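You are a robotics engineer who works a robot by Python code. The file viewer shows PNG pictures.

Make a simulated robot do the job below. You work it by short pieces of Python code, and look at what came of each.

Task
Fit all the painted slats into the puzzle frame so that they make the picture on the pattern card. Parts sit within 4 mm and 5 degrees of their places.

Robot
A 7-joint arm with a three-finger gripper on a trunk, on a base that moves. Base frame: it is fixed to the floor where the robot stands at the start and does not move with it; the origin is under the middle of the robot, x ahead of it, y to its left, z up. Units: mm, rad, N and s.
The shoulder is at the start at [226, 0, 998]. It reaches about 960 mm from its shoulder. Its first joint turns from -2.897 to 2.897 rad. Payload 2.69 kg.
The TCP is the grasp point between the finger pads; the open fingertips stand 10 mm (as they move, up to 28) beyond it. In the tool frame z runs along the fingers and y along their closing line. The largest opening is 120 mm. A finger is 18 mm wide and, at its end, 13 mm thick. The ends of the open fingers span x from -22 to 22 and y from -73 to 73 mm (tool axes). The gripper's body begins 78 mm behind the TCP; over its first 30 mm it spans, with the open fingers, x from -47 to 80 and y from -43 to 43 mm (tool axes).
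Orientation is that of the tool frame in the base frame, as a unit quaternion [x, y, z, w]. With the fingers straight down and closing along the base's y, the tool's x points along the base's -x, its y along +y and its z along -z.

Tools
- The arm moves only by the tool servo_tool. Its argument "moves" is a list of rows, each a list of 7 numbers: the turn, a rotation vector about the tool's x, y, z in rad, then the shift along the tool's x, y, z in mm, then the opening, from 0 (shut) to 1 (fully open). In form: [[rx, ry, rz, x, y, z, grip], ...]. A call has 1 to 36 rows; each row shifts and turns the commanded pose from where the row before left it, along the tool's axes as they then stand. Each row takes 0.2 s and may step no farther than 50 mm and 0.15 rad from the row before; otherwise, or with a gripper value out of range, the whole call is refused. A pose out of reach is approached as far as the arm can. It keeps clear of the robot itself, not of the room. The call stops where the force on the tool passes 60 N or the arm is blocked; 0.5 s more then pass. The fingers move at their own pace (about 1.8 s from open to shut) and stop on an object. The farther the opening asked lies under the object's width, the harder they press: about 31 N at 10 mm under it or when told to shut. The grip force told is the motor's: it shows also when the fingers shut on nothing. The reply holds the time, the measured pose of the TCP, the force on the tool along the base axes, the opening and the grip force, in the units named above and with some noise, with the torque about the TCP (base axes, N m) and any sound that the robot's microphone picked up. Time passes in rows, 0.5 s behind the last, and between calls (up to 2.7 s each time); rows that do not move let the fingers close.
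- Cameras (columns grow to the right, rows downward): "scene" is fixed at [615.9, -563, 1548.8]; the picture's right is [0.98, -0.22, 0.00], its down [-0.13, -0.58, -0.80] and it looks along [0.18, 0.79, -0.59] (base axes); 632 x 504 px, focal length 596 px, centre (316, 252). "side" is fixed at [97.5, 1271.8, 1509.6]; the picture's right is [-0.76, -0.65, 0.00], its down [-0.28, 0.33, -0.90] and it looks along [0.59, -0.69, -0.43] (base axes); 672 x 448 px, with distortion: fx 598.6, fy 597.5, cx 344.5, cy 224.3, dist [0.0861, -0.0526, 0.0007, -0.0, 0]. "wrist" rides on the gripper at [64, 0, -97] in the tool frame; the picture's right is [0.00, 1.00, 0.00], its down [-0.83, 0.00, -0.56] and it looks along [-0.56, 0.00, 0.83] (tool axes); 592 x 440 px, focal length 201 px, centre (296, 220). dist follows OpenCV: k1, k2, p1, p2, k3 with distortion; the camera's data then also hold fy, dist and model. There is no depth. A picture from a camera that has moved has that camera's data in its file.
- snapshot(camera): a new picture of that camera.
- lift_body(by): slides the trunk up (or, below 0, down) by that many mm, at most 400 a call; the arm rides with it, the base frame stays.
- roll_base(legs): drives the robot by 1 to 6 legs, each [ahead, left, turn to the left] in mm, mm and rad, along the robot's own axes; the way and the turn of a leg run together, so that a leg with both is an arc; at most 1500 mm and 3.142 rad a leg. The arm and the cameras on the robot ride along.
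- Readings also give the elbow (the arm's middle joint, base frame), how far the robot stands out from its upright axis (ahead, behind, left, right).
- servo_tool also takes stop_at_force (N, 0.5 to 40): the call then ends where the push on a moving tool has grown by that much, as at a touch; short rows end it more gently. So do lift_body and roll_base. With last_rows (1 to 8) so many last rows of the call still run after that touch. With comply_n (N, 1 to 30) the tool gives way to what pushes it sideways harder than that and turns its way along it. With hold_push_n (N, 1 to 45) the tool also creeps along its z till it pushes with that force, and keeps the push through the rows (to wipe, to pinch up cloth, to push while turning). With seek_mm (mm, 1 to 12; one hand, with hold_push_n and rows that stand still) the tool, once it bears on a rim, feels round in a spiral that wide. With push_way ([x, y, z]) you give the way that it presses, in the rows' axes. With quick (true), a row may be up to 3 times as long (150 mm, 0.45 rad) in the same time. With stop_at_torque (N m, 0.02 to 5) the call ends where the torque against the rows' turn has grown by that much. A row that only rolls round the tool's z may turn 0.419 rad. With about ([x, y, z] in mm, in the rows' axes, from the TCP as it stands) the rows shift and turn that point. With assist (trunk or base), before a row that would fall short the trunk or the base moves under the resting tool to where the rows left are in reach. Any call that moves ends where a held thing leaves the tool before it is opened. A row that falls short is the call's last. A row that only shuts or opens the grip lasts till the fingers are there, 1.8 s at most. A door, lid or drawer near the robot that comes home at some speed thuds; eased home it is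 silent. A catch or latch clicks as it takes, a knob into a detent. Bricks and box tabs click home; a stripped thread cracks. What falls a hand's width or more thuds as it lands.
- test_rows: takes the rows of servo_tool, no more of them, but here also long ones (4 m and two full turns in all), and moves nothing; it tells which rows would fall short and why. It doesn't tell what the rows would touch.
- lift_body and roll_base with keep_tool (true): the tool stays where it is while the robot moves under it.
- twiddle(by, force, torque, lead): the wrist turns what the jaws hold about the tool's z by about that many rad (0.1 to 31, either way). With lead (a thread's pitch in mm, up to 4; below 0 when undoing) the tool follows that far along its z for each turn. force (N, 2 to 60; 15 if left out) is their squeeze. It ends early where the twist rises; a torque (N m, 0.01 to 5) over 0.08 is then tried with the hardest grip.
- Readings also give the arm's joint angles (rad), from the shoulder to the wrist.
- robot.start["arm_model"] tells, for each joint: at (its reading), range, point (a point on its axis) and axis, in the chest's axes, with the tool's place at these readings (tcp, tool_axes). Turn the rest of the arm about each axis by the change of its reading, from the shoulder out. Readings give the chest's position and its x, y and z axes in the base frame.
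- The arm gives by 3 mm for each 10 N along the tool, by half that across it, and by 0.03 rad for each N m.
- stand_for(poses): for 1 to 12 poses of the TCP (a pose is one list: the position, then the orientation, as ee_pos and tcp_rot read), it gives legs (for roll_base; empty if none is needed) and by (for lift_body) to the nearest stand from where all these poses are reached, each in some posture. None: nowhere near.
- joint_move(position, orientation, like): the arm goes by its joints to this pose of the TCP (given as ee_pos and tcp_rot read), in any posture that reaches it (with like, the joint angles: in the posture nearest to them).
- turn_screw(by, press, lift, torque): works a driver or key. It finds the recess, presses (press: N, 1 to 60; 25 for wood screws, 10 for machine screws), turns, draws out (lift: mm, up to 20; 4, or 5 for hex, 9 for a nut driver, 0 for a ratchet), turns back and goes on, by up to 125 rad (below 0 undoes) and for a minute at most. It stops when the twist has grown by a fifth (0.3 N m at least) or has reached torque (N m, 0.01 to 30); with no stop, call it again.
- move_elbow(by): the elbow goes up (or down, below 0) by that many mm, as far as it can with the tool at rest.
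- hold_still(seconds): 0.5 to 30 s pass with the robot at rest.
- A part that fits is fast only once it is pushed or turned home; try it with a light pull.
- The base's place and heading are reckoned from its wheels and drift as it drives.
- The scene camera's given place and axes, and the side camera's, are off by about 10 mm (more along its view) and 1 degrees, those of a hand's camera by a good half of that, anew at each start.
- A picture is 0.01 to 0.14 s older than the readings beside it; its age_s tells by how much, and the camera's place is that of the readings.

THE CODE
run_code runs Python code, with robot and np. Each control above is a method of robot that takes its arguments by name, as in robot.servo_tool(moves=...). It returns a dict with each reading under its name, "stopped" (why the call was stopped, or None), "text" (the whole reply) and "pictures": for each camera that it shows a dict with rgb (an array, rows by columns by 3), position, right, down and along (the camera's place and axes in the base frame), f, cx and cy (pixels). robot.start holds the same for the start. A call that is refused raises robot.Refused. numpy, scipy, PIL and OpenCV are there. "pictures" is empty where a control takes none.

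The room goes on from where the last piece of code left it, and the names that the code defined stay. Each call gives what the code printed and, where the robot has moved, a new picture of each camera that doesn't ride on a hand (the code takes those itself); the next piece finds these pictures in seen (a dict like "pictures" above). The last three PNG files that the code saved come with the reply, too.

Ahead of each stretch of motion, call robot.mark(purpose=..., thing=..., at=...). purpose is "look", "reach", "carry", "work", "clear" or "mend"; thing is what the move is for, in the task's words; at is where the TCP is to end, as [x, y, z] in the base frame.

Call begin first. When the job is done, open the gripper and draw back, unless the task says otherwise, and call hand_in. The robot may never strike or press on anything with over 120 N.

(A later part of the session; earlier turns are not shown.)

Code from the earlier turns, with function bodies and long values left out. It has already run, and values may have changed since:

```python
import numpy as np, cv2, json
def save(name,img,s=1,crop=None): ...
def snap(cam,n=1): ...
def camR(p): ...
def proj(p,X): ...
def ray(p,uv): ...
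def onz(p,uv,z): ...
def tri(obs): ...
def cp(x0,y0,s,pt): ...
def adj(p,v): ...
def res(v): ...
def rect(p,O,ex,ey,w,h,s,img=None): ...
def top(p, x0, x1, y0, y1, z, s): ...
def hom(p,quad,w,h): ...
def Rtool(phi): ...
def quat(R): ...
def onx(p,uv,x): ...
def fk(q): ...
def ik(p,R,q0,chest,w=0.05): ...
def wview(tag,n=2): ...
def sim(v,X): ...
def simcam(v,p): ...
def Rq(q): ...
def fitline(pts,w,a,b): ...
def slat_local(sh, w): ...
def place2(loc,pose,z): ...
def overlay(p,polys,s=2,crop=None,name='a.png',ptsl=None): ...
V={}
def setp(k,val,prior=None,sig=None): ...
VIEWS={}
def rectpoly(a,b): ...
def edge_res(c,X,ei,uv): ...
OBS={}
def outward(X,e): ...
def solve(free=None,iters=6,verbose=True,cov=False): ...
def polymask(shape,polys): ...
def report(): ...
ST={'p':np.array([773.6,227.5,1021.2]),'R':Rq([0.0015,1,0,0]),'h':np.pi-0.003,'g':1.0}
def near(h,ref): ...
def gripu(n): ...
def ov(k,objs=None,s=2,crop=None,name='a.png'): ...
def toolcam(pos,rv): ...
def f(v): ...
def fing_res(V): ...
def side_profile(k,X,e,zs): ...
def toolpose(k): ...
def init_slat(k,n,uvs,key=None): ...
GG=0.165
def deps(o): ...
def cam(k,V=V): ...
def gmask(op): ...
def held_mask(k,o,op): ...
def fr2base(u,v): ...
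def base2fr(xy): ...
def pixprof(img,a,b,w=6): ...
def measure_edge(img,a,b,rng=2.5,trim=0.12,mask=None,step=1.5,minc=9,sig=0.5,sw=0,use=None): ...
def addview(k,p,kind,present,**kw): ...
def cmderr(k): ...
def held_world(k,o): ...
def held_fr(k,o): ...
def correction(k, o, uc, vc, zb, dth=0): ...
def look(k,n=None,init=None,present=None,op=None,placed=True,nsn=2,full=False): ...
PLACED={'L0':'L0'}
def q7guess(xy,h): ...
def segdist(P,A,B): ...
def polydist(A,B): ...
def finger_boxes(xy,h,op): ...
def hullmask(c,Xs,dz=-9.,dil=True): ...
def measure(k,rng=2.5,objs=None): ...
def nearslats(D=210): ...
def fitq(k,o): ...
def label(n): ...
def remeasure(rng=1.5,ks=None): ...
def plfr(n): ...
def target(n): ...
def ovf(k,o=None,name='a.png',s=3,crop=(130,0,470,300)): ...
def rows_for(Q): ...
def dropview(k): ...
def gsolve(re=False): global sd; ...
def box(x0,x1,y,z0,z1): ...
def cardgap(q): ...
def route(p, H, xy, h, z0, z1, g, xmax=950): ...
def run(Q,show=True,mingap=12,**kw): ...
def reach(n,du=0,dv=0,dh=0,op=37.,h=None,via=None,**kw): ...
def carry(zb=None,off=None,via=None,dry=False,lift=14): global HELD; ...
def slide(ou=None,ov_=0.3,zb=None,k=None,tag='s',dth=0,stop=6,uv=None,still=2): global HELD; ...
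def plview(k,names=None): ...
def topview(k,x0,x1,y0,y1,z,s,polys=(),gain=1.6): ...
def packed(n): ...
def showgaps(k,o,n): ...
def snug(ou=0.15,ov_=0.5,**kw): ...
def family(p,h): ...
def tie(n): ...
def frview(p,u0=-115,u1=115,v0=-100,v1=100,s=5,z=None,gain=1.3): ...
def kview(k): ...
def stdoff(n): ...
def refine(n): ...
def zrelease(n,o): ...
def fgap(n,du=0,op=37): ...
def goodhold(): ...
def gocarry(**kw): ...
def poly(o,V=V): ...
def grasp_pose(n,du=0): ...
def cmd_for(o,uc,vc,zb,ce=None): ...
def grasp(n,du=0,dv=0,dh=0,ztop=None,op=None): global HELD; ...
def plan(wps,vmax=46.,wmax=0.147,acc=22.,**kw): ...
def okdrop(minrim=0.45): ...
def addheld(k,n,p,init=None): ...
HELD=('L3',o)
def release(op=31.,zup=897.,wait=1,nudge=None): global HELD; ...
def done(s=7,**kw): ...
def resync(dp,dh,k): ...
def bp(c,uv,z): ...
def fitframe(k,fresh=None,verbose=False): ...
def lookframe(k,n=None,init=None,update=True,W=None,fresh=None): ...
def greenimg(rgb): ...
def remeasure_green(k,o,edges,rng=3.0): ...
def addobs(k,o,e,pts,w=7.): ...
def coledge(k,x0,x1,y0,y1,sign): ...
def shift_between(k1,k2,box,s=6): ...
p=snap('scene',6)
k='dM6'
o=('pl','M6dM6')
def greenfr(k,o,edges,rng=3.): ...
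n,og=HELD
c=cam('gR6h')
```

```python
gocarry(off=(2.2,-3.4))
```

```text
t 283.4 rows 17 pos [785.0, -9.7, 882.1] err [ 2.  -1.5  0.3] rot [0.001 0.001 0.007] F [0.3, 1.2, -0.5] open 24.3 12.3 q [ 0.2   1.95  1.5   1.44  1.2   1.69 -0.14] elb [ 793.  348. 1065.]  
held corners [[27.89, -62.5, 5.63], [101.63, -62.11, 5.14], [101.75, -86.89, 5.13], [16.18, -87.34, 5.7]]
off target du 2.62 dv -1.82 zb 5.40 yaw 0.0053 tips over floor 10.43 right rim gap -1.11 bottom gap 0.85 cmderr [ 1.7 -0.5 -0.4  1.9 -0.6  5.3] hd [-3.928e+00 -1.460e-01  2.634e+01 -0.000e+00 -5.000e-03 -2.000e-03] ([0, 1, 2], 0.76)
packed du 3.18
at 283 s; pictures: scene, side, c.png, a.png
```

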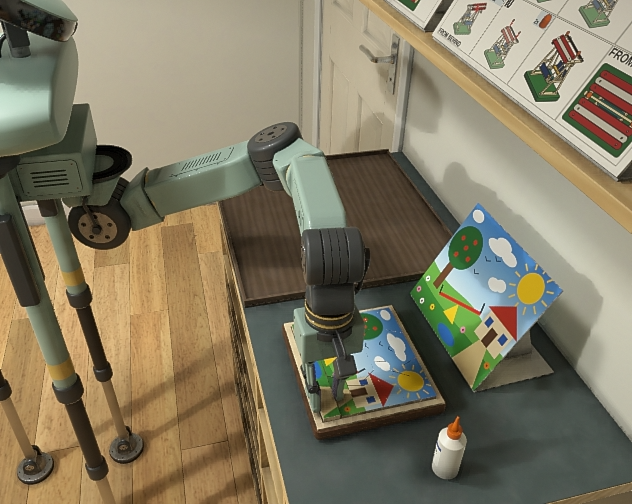

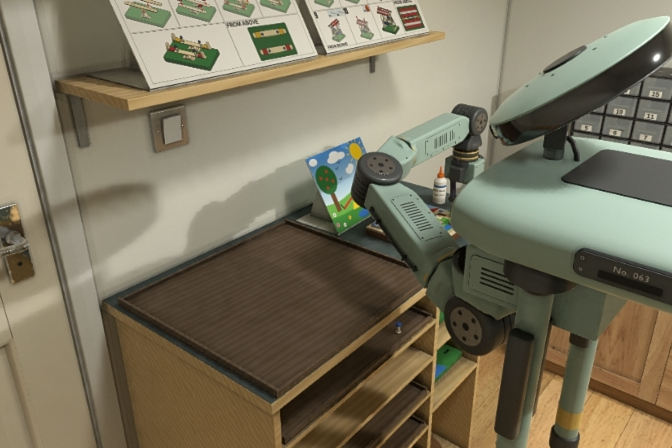

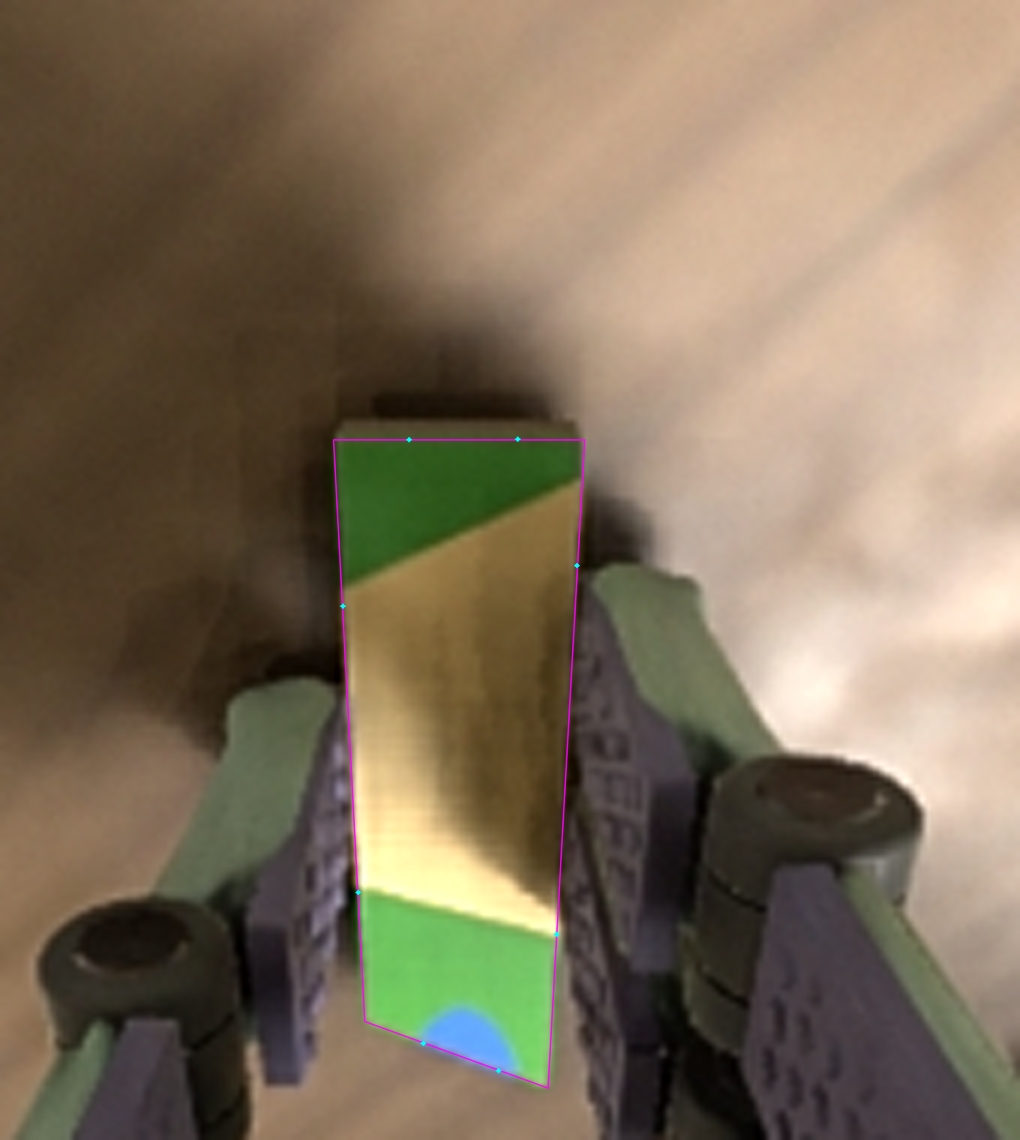

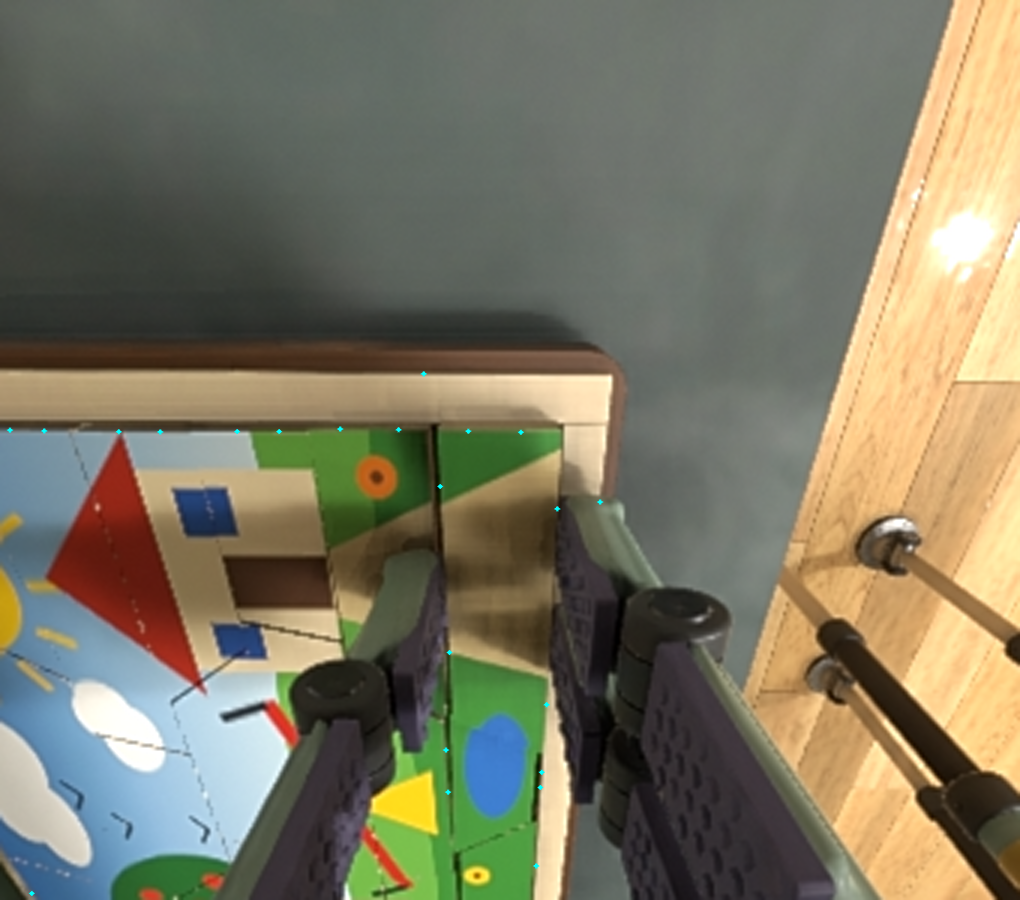

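```python
snug(ou=-0.7,ov_=-0.3)
```

```text
move [ 1.423  2.524 -0.602 -0.005]
t 284.4 rows 4 pos [786.0, -6.9, 880.0] err [ 1.5 -1.2 -1.2] rot [0.003 0.    0.004] F [0.4, 0.0, -0.8] open 24.3 12.7 q [ 0.2   1.95  1.5   1.44  1.2   1.69 -0.13] elb [ 794.  349. 1063.]  
meanF [-0.31, -0.14, 0.02] torque [-0.03, -0.01, 0.01]
held corners [[26.48, -61.76, 5.85], [100.23, -62.02, 5.41], [100.13, -86.81, 5.46], [14.56, -86.5, 5.98]]
off target du 1.13 dv -1.38 zb 5.67 yaw -0.0035 tips over floor 10.71 right rim gap 0.41 bottom gap 1.39 cmderr [ 0.7 -1.5  0.5  1.2  2.2  1.7] hd [-3.927e+00 -1.400e-01  2.634e+01 -0.000e+00 -5.000e-03 -2.000e-03] ([0, 1, 2, 3], 0.81)
packed du 1.67
at 284 s; pictures: scene, side, a.png
```

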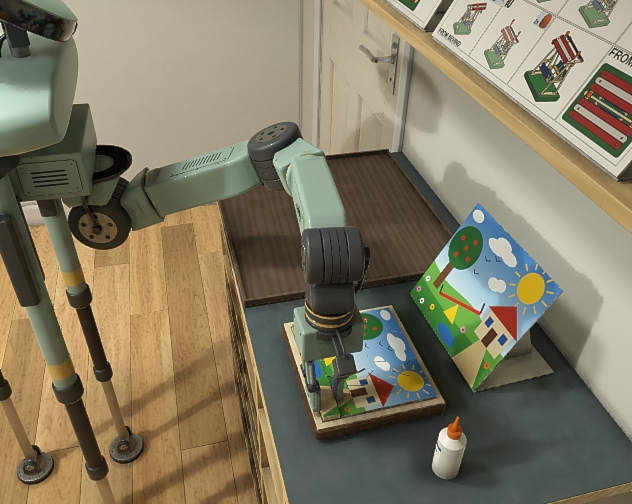

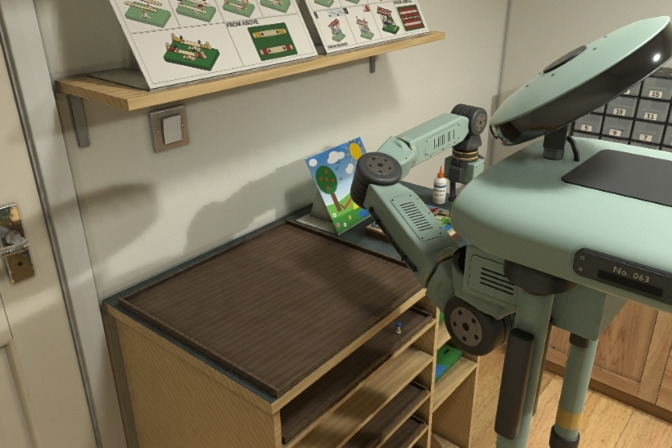

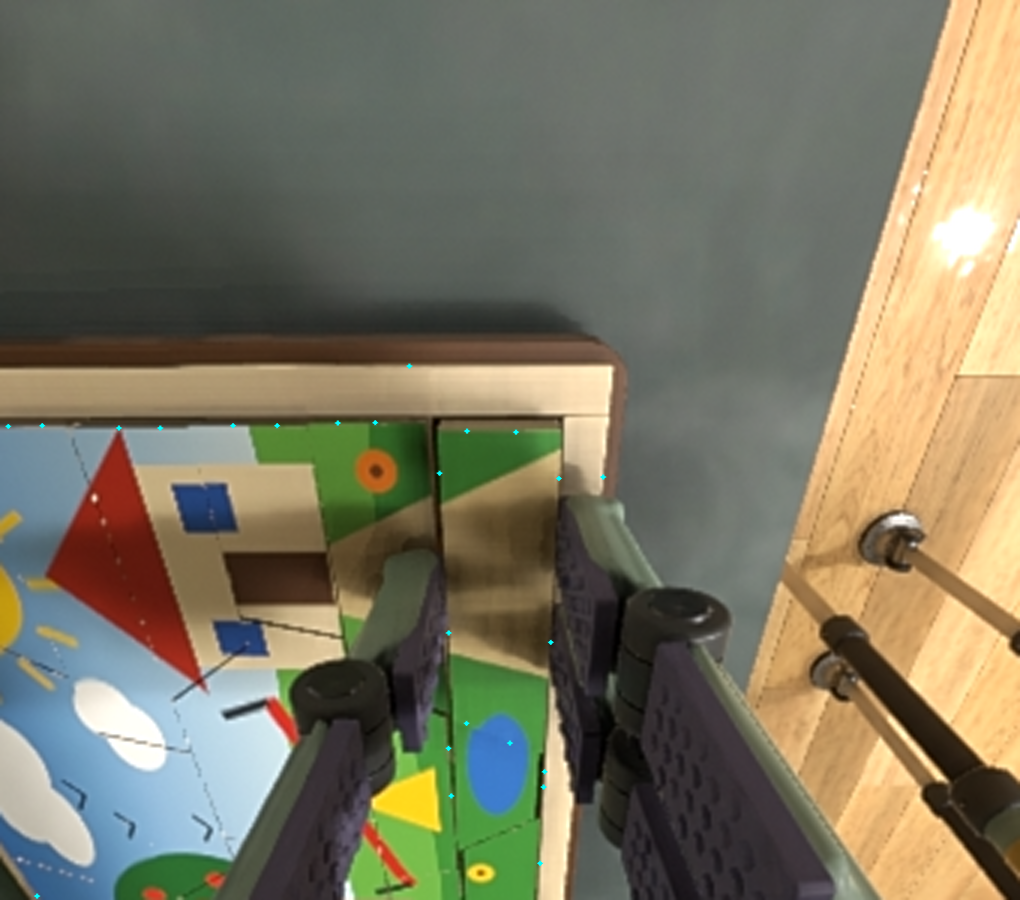

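```python
snug(ou=-0.8,ov_=-0.45,tag='t',still=1)
```

```text
move [ 0.92   0.895 -0.874  0.004]
t 285.1 rows 2 pos [787.5, -4.6, 880.9] err [2.1 0.2 0.5] rot [0.001 0.001 0.009] F [0.4, -0.8, 0.7] open 24.3 12.3 q [ 0.19  1.95  1.5   1.45  1.2   1.68 -0.14] elb [ 794.  352. 1064.]  
meanF None torque [0.01, 0.05, -0.02]
held corners [[24.63, -60.59, 4.27], [98.38, -60.16, 3.78], [98.51, -84.94, 3.76], [12.94, -85.44, 4.33]]
off target du -0.59 dv 0.11 zb 4.03 yaw 0.0058 tips over floor 9.07 right rim gap 2.13 bottom gap 2.76 cmderr [ 1.2 -0.6 -0.3  1.8 -0.6  7.6] hd [-3.927e+00 -1.460e-01  2.634e+01 -0.000e+00 -5.000e-03 -2.000e-03] ([0, 1, 2], 0.65)
packed du -0.07
at 285 s; pictures: scene, side, a.png
```

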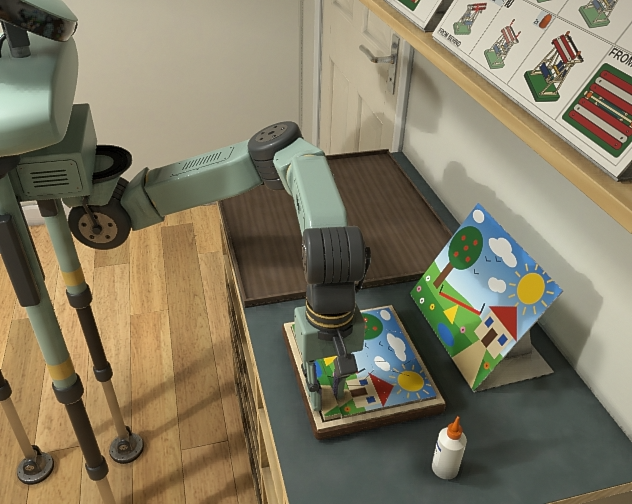

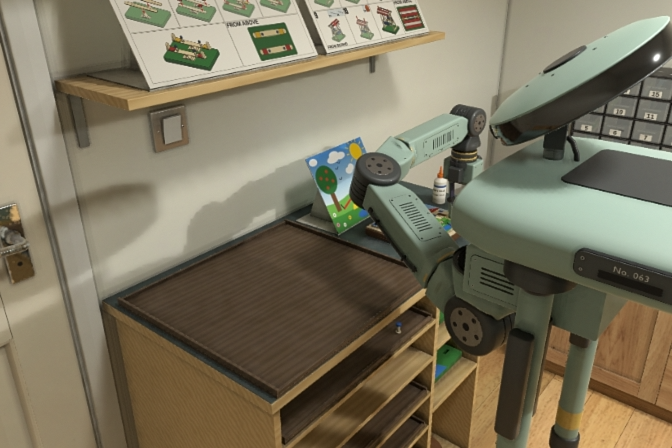

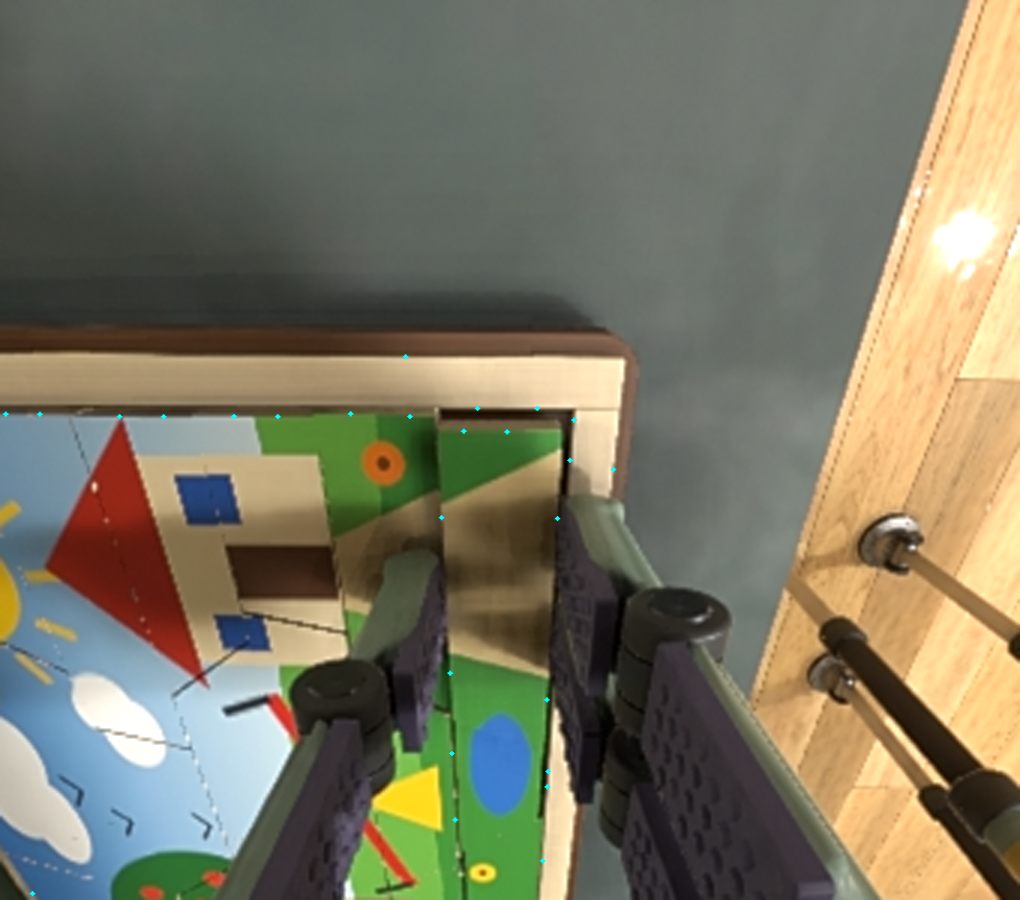

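```python
if okdrop():
    n,o=HELD; X=held_world(o[1][2:],o); e=X[1]-X[0]+X[2]-X[3]
    q=np.r_[ST['p'],ST['h']]; d=fr2base(0.5,-0.4)-fr2base(0,0); q[:2]+=d; q[2]+=0.5; g=31/120
    end=(735.,-15.,985.)
    up=plan([(*ST['p'][:2],905,q[3],g),(765,-10,950,q[3],0.4),(*end,q[3],0.5)],acc=14); up[0,:2]=q[:2]; up[up[:,2]<900,4]=g
    Q=[(*q,GG)]*2+[(*q,g)]*2+list(up); print(np.round(Q,2).tolist())
    t=robot.test_rows(moves=rows_for(np.array(Q)))['text']; print(t)
    if 'every row is in reach' in t:
        robot.mark(purpose='clear',thing=label(n),at=list(end)); run(Q); HELD=None
        setp('pl'+n,[*(X.mean(0)[:2]+d),np.arctan2(e[1],e[0])],sig=[1.5,1.5,.03]); PLACED[n]=n
        W=snap('wrist',4); save('a.png',cv2.resize(np.clip(W['rgb'],0,255).astype(np.uint8),None,fx=2,fy=2,interpolation=cv2.INTER_CUBIC))
        p=snap('scene',8); save('b.png',cv2.resize(np.clip(p['rgb'][195:445,275:570],0,255).astype(np.uint8),None,fx=4.5,fy=4.5,interpolation=cv2.INTER_CUBIC))
        p2=snap('side',8); save('c.png',cv2.resize(np.clip(p2['rgb'][130:270,295:470],0,255).astype(np.uint8),None,fx=6,fy=6,interpolation=cv2.INTER_CUBIC))
```

```text
[[784.99, -5.31, 880.85, 4.74, 0.16], [784.99, -5.31, 880.85, 4.74, 0.16], [784.99, -5.31, 880.85, 4.74, 0.26], [784.99, -5.31, 880.85, 4.74, 0.26], [784.99, -5.31, 887.74, 4.74, 0.26], [785.23, -4.84, 907.99, 4.74, 0.27], [772.57, -8.23, 938.07, 4.74, 0.36], [754.08, -12.05, 965.25, 4.74, 0.44], [740.39, -14.21, 980.0, 4.74, 0.49], [735.0, -15.0, 985.0, 4.74, 0.5]]
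every row is in reach
t 288.0 rows 10 pos [736.6, -17.5, 985.9] err [ 1.6 -2.5  0.9] rot [0.    0.    0.009] F [-0.1, -0.4, -0.4] open 63.0 0.3 q [ 0.29  2.09  1.41  1.32  1.09  1.83 -0.18] elb [ 759.  331. 1113.]
at 288 s; pictures: scene, side, a.png, b.png, c.png
```

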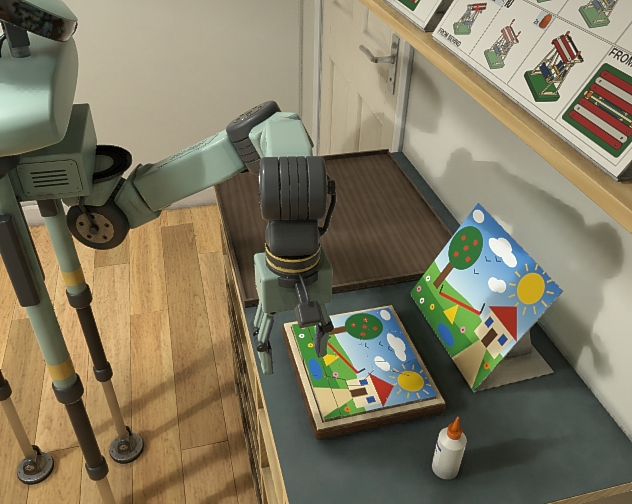

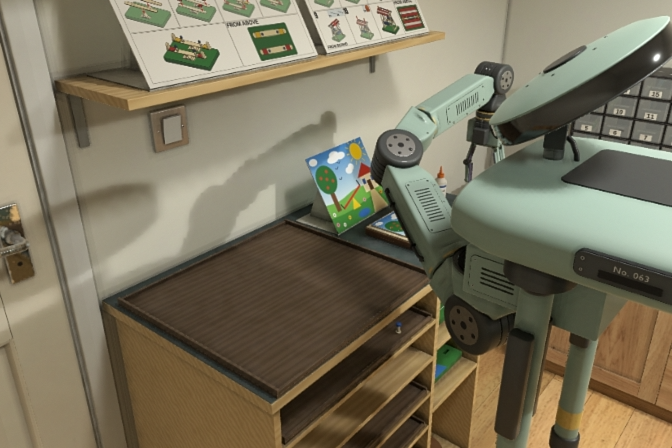

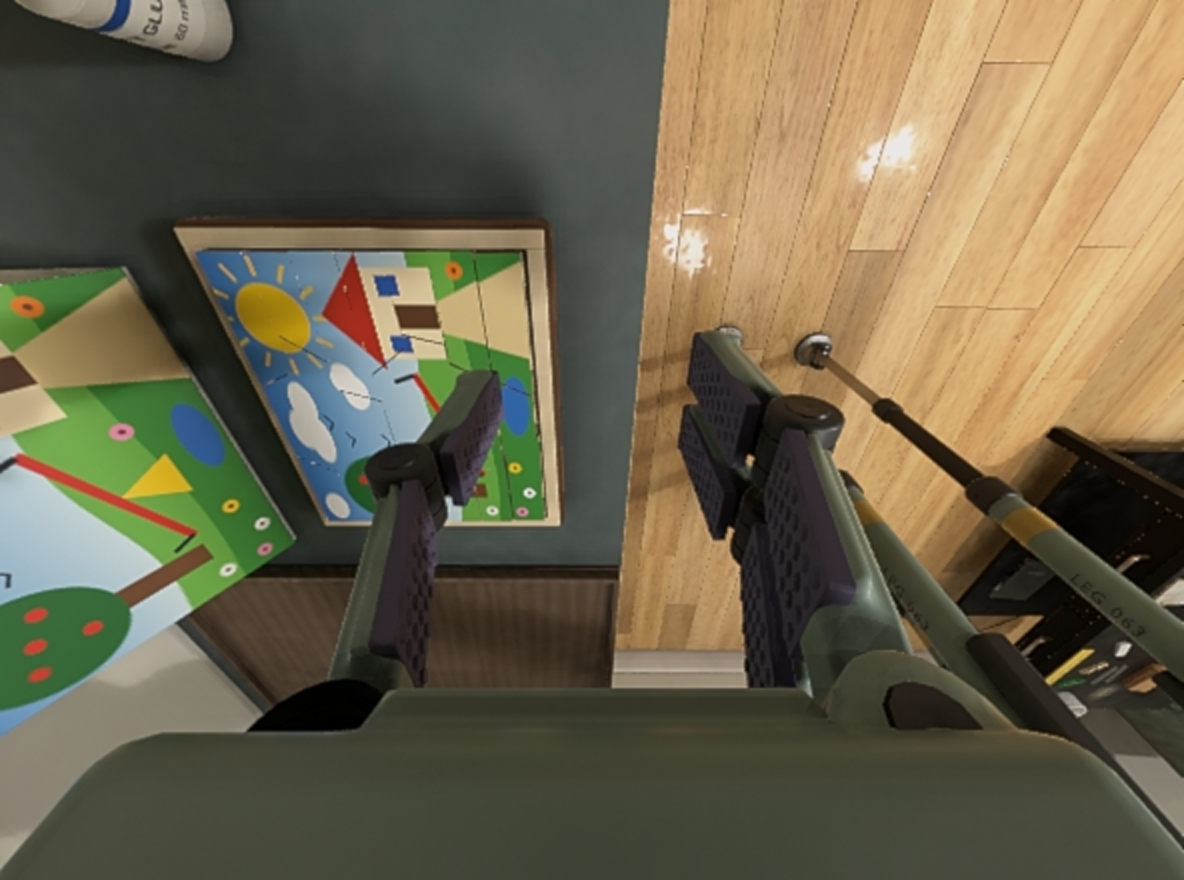

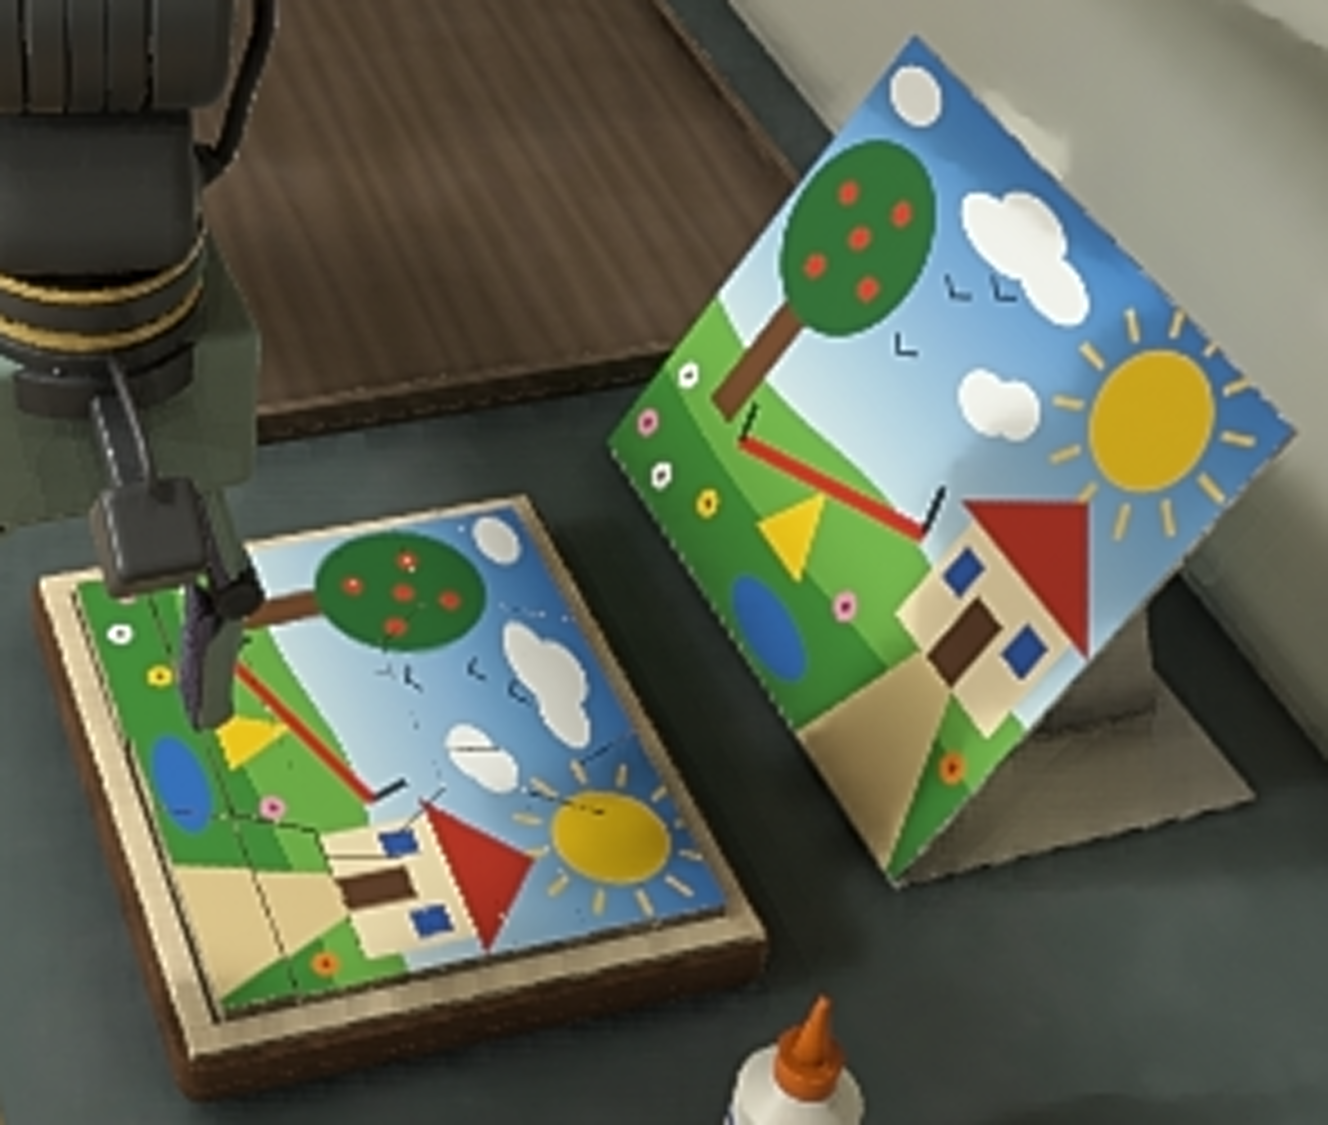

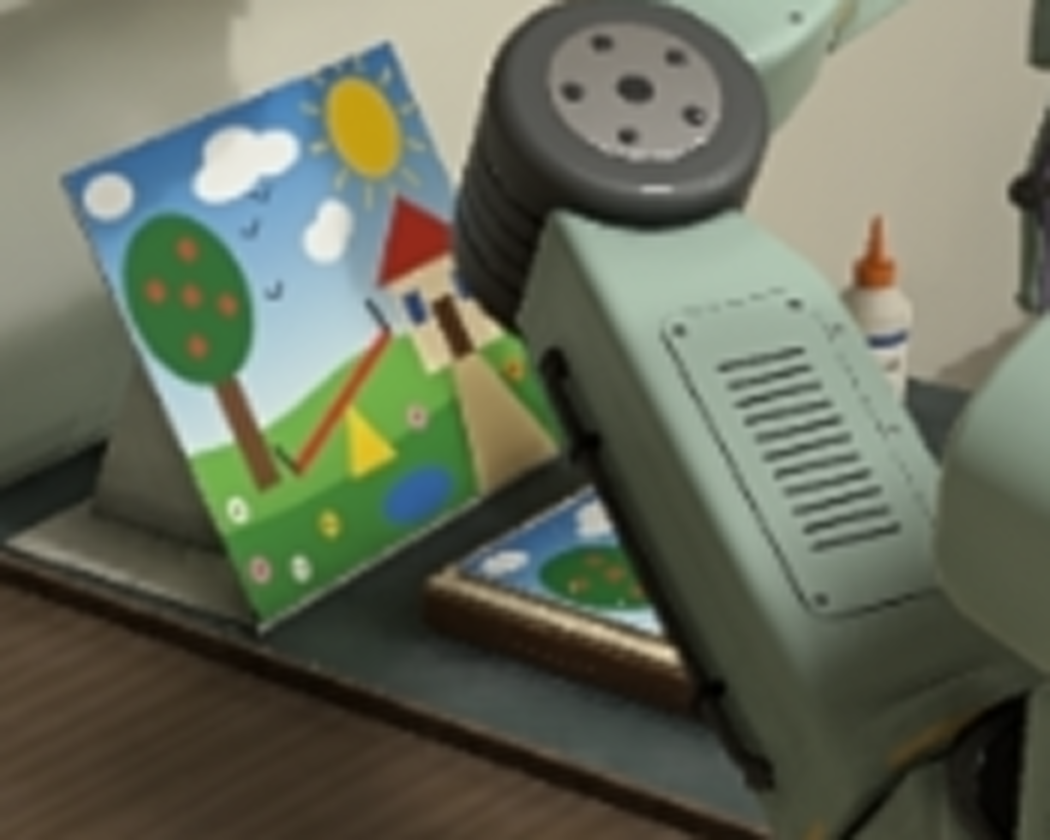

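```python
k='fin'; lookframe(k,update=False); print(cmderr(k).round(1))
A=frview(kview(k),-120,120,-105,105,5); save('a.png',A)
# offsets from an evenly spaced, centred layout
a,b=V['fdim'][2:]/2; worst=0
for n in PLACED:
    P=plfr(n); e=P[1]-P[0]+P[2]-P[3]; un=packed(n)+(2*a-V['rowlen'][0])/2; vn=25*(3-int(n[1]))
    d=P.mean(0)-[un,vn]; worst=max(worst,np.hypot(*d)); print(n,d.round(1),round(np.degrees(np.arctan2(e[1],e[0])),2),end=' | ')
print('\nworst',worst)
s0=robot.start['pictures']['scene']['rgb']; s1=p['rgb']
save('b.png',np.hstack([cv2.resize(np.clip(x[190:490,270:570],0,255).astype(np.uint8),None,fx=2.3,fy=2.3,interpolation=cv2.INTER_CUBIC) for x in (s0,s1)]))
save('c.png',cv2.resize(np.clip(s1[355:440,295:400],0,255).astype(np.uint8),None,fx=10,fy=10,interpolation=cv2.INTER_CUBIC))
```

```text
[ 1.5 -0.8  0.2 -0.4  1.6  7. ]
L0 [-0.4 -0. ] 0.09 | M0 [-0.4  0.1] 0.04 | R0 [0.2 0.2] 0.11 | L1 [-0.4 -0.3] 0.0 | M1 [-1.1 -0.8] -0.0 | R1 [-0.6 -0.7] 0.05 | L2 [-0.2  0.8] -0.0 | M2 [-0.1  0.7] -0.0 | R2 [0.4 1. ] 0.03 | L3 [-0.4  1.6] -0.0 | M3 [-0.5  0.9] -0.0 | R3 [-0.   0.7] 0.0 | L4 [0.2 1.5] -0.0 | M4 [-0.2  1.7] -0.0 | R4 [0.3 2.2] 0.01 | L5 [0.1 1.5] -0.0 | M5 [-0.7  2.7] 0.01 | R5 [0.8 1.6] -0.15 | L6 [ 1.2 -0.4] 0.04 | M6 [-1.5 -0.1] -0.03 | R6 [-0.5  1.8] 0.33 | 
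worst 2.8387021596631588
at 288 s; pictures: a.png, b.png, c.png
```

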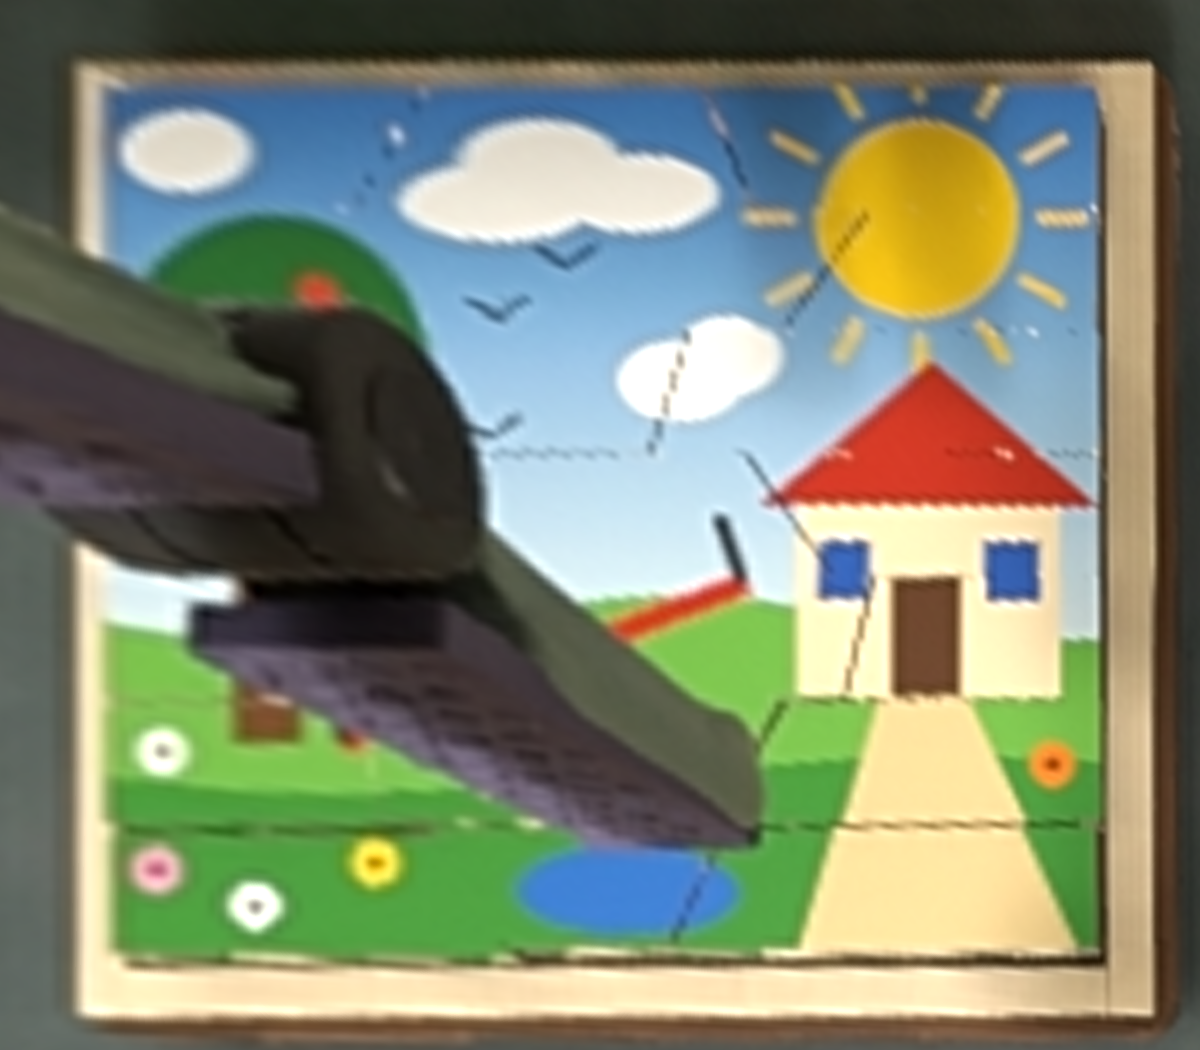

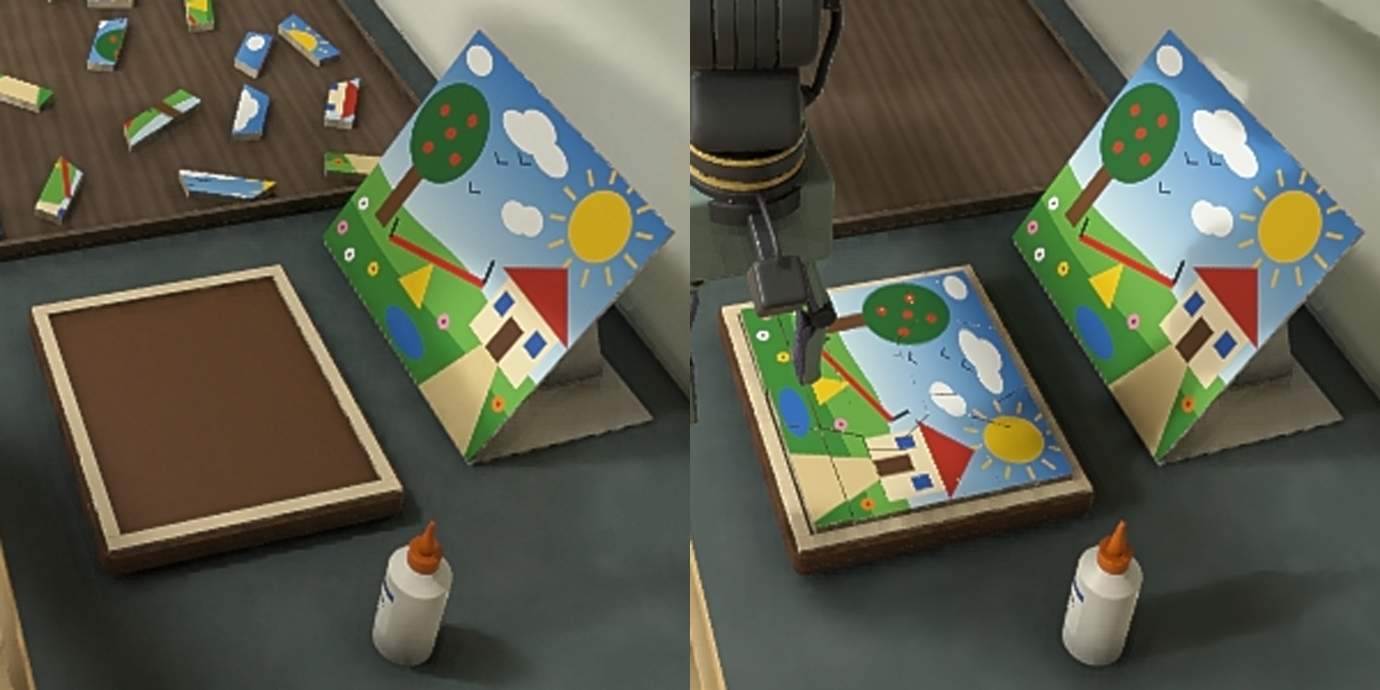

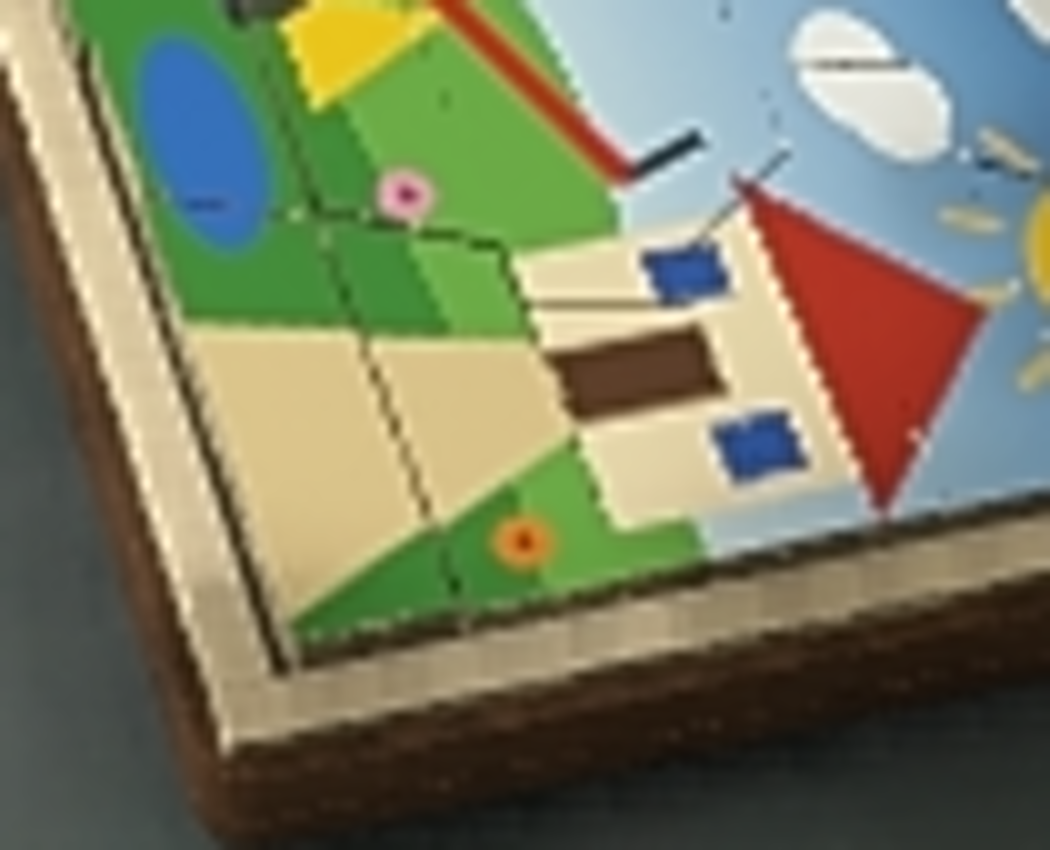

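Request:
hand_in()

```text
Handed in.
```

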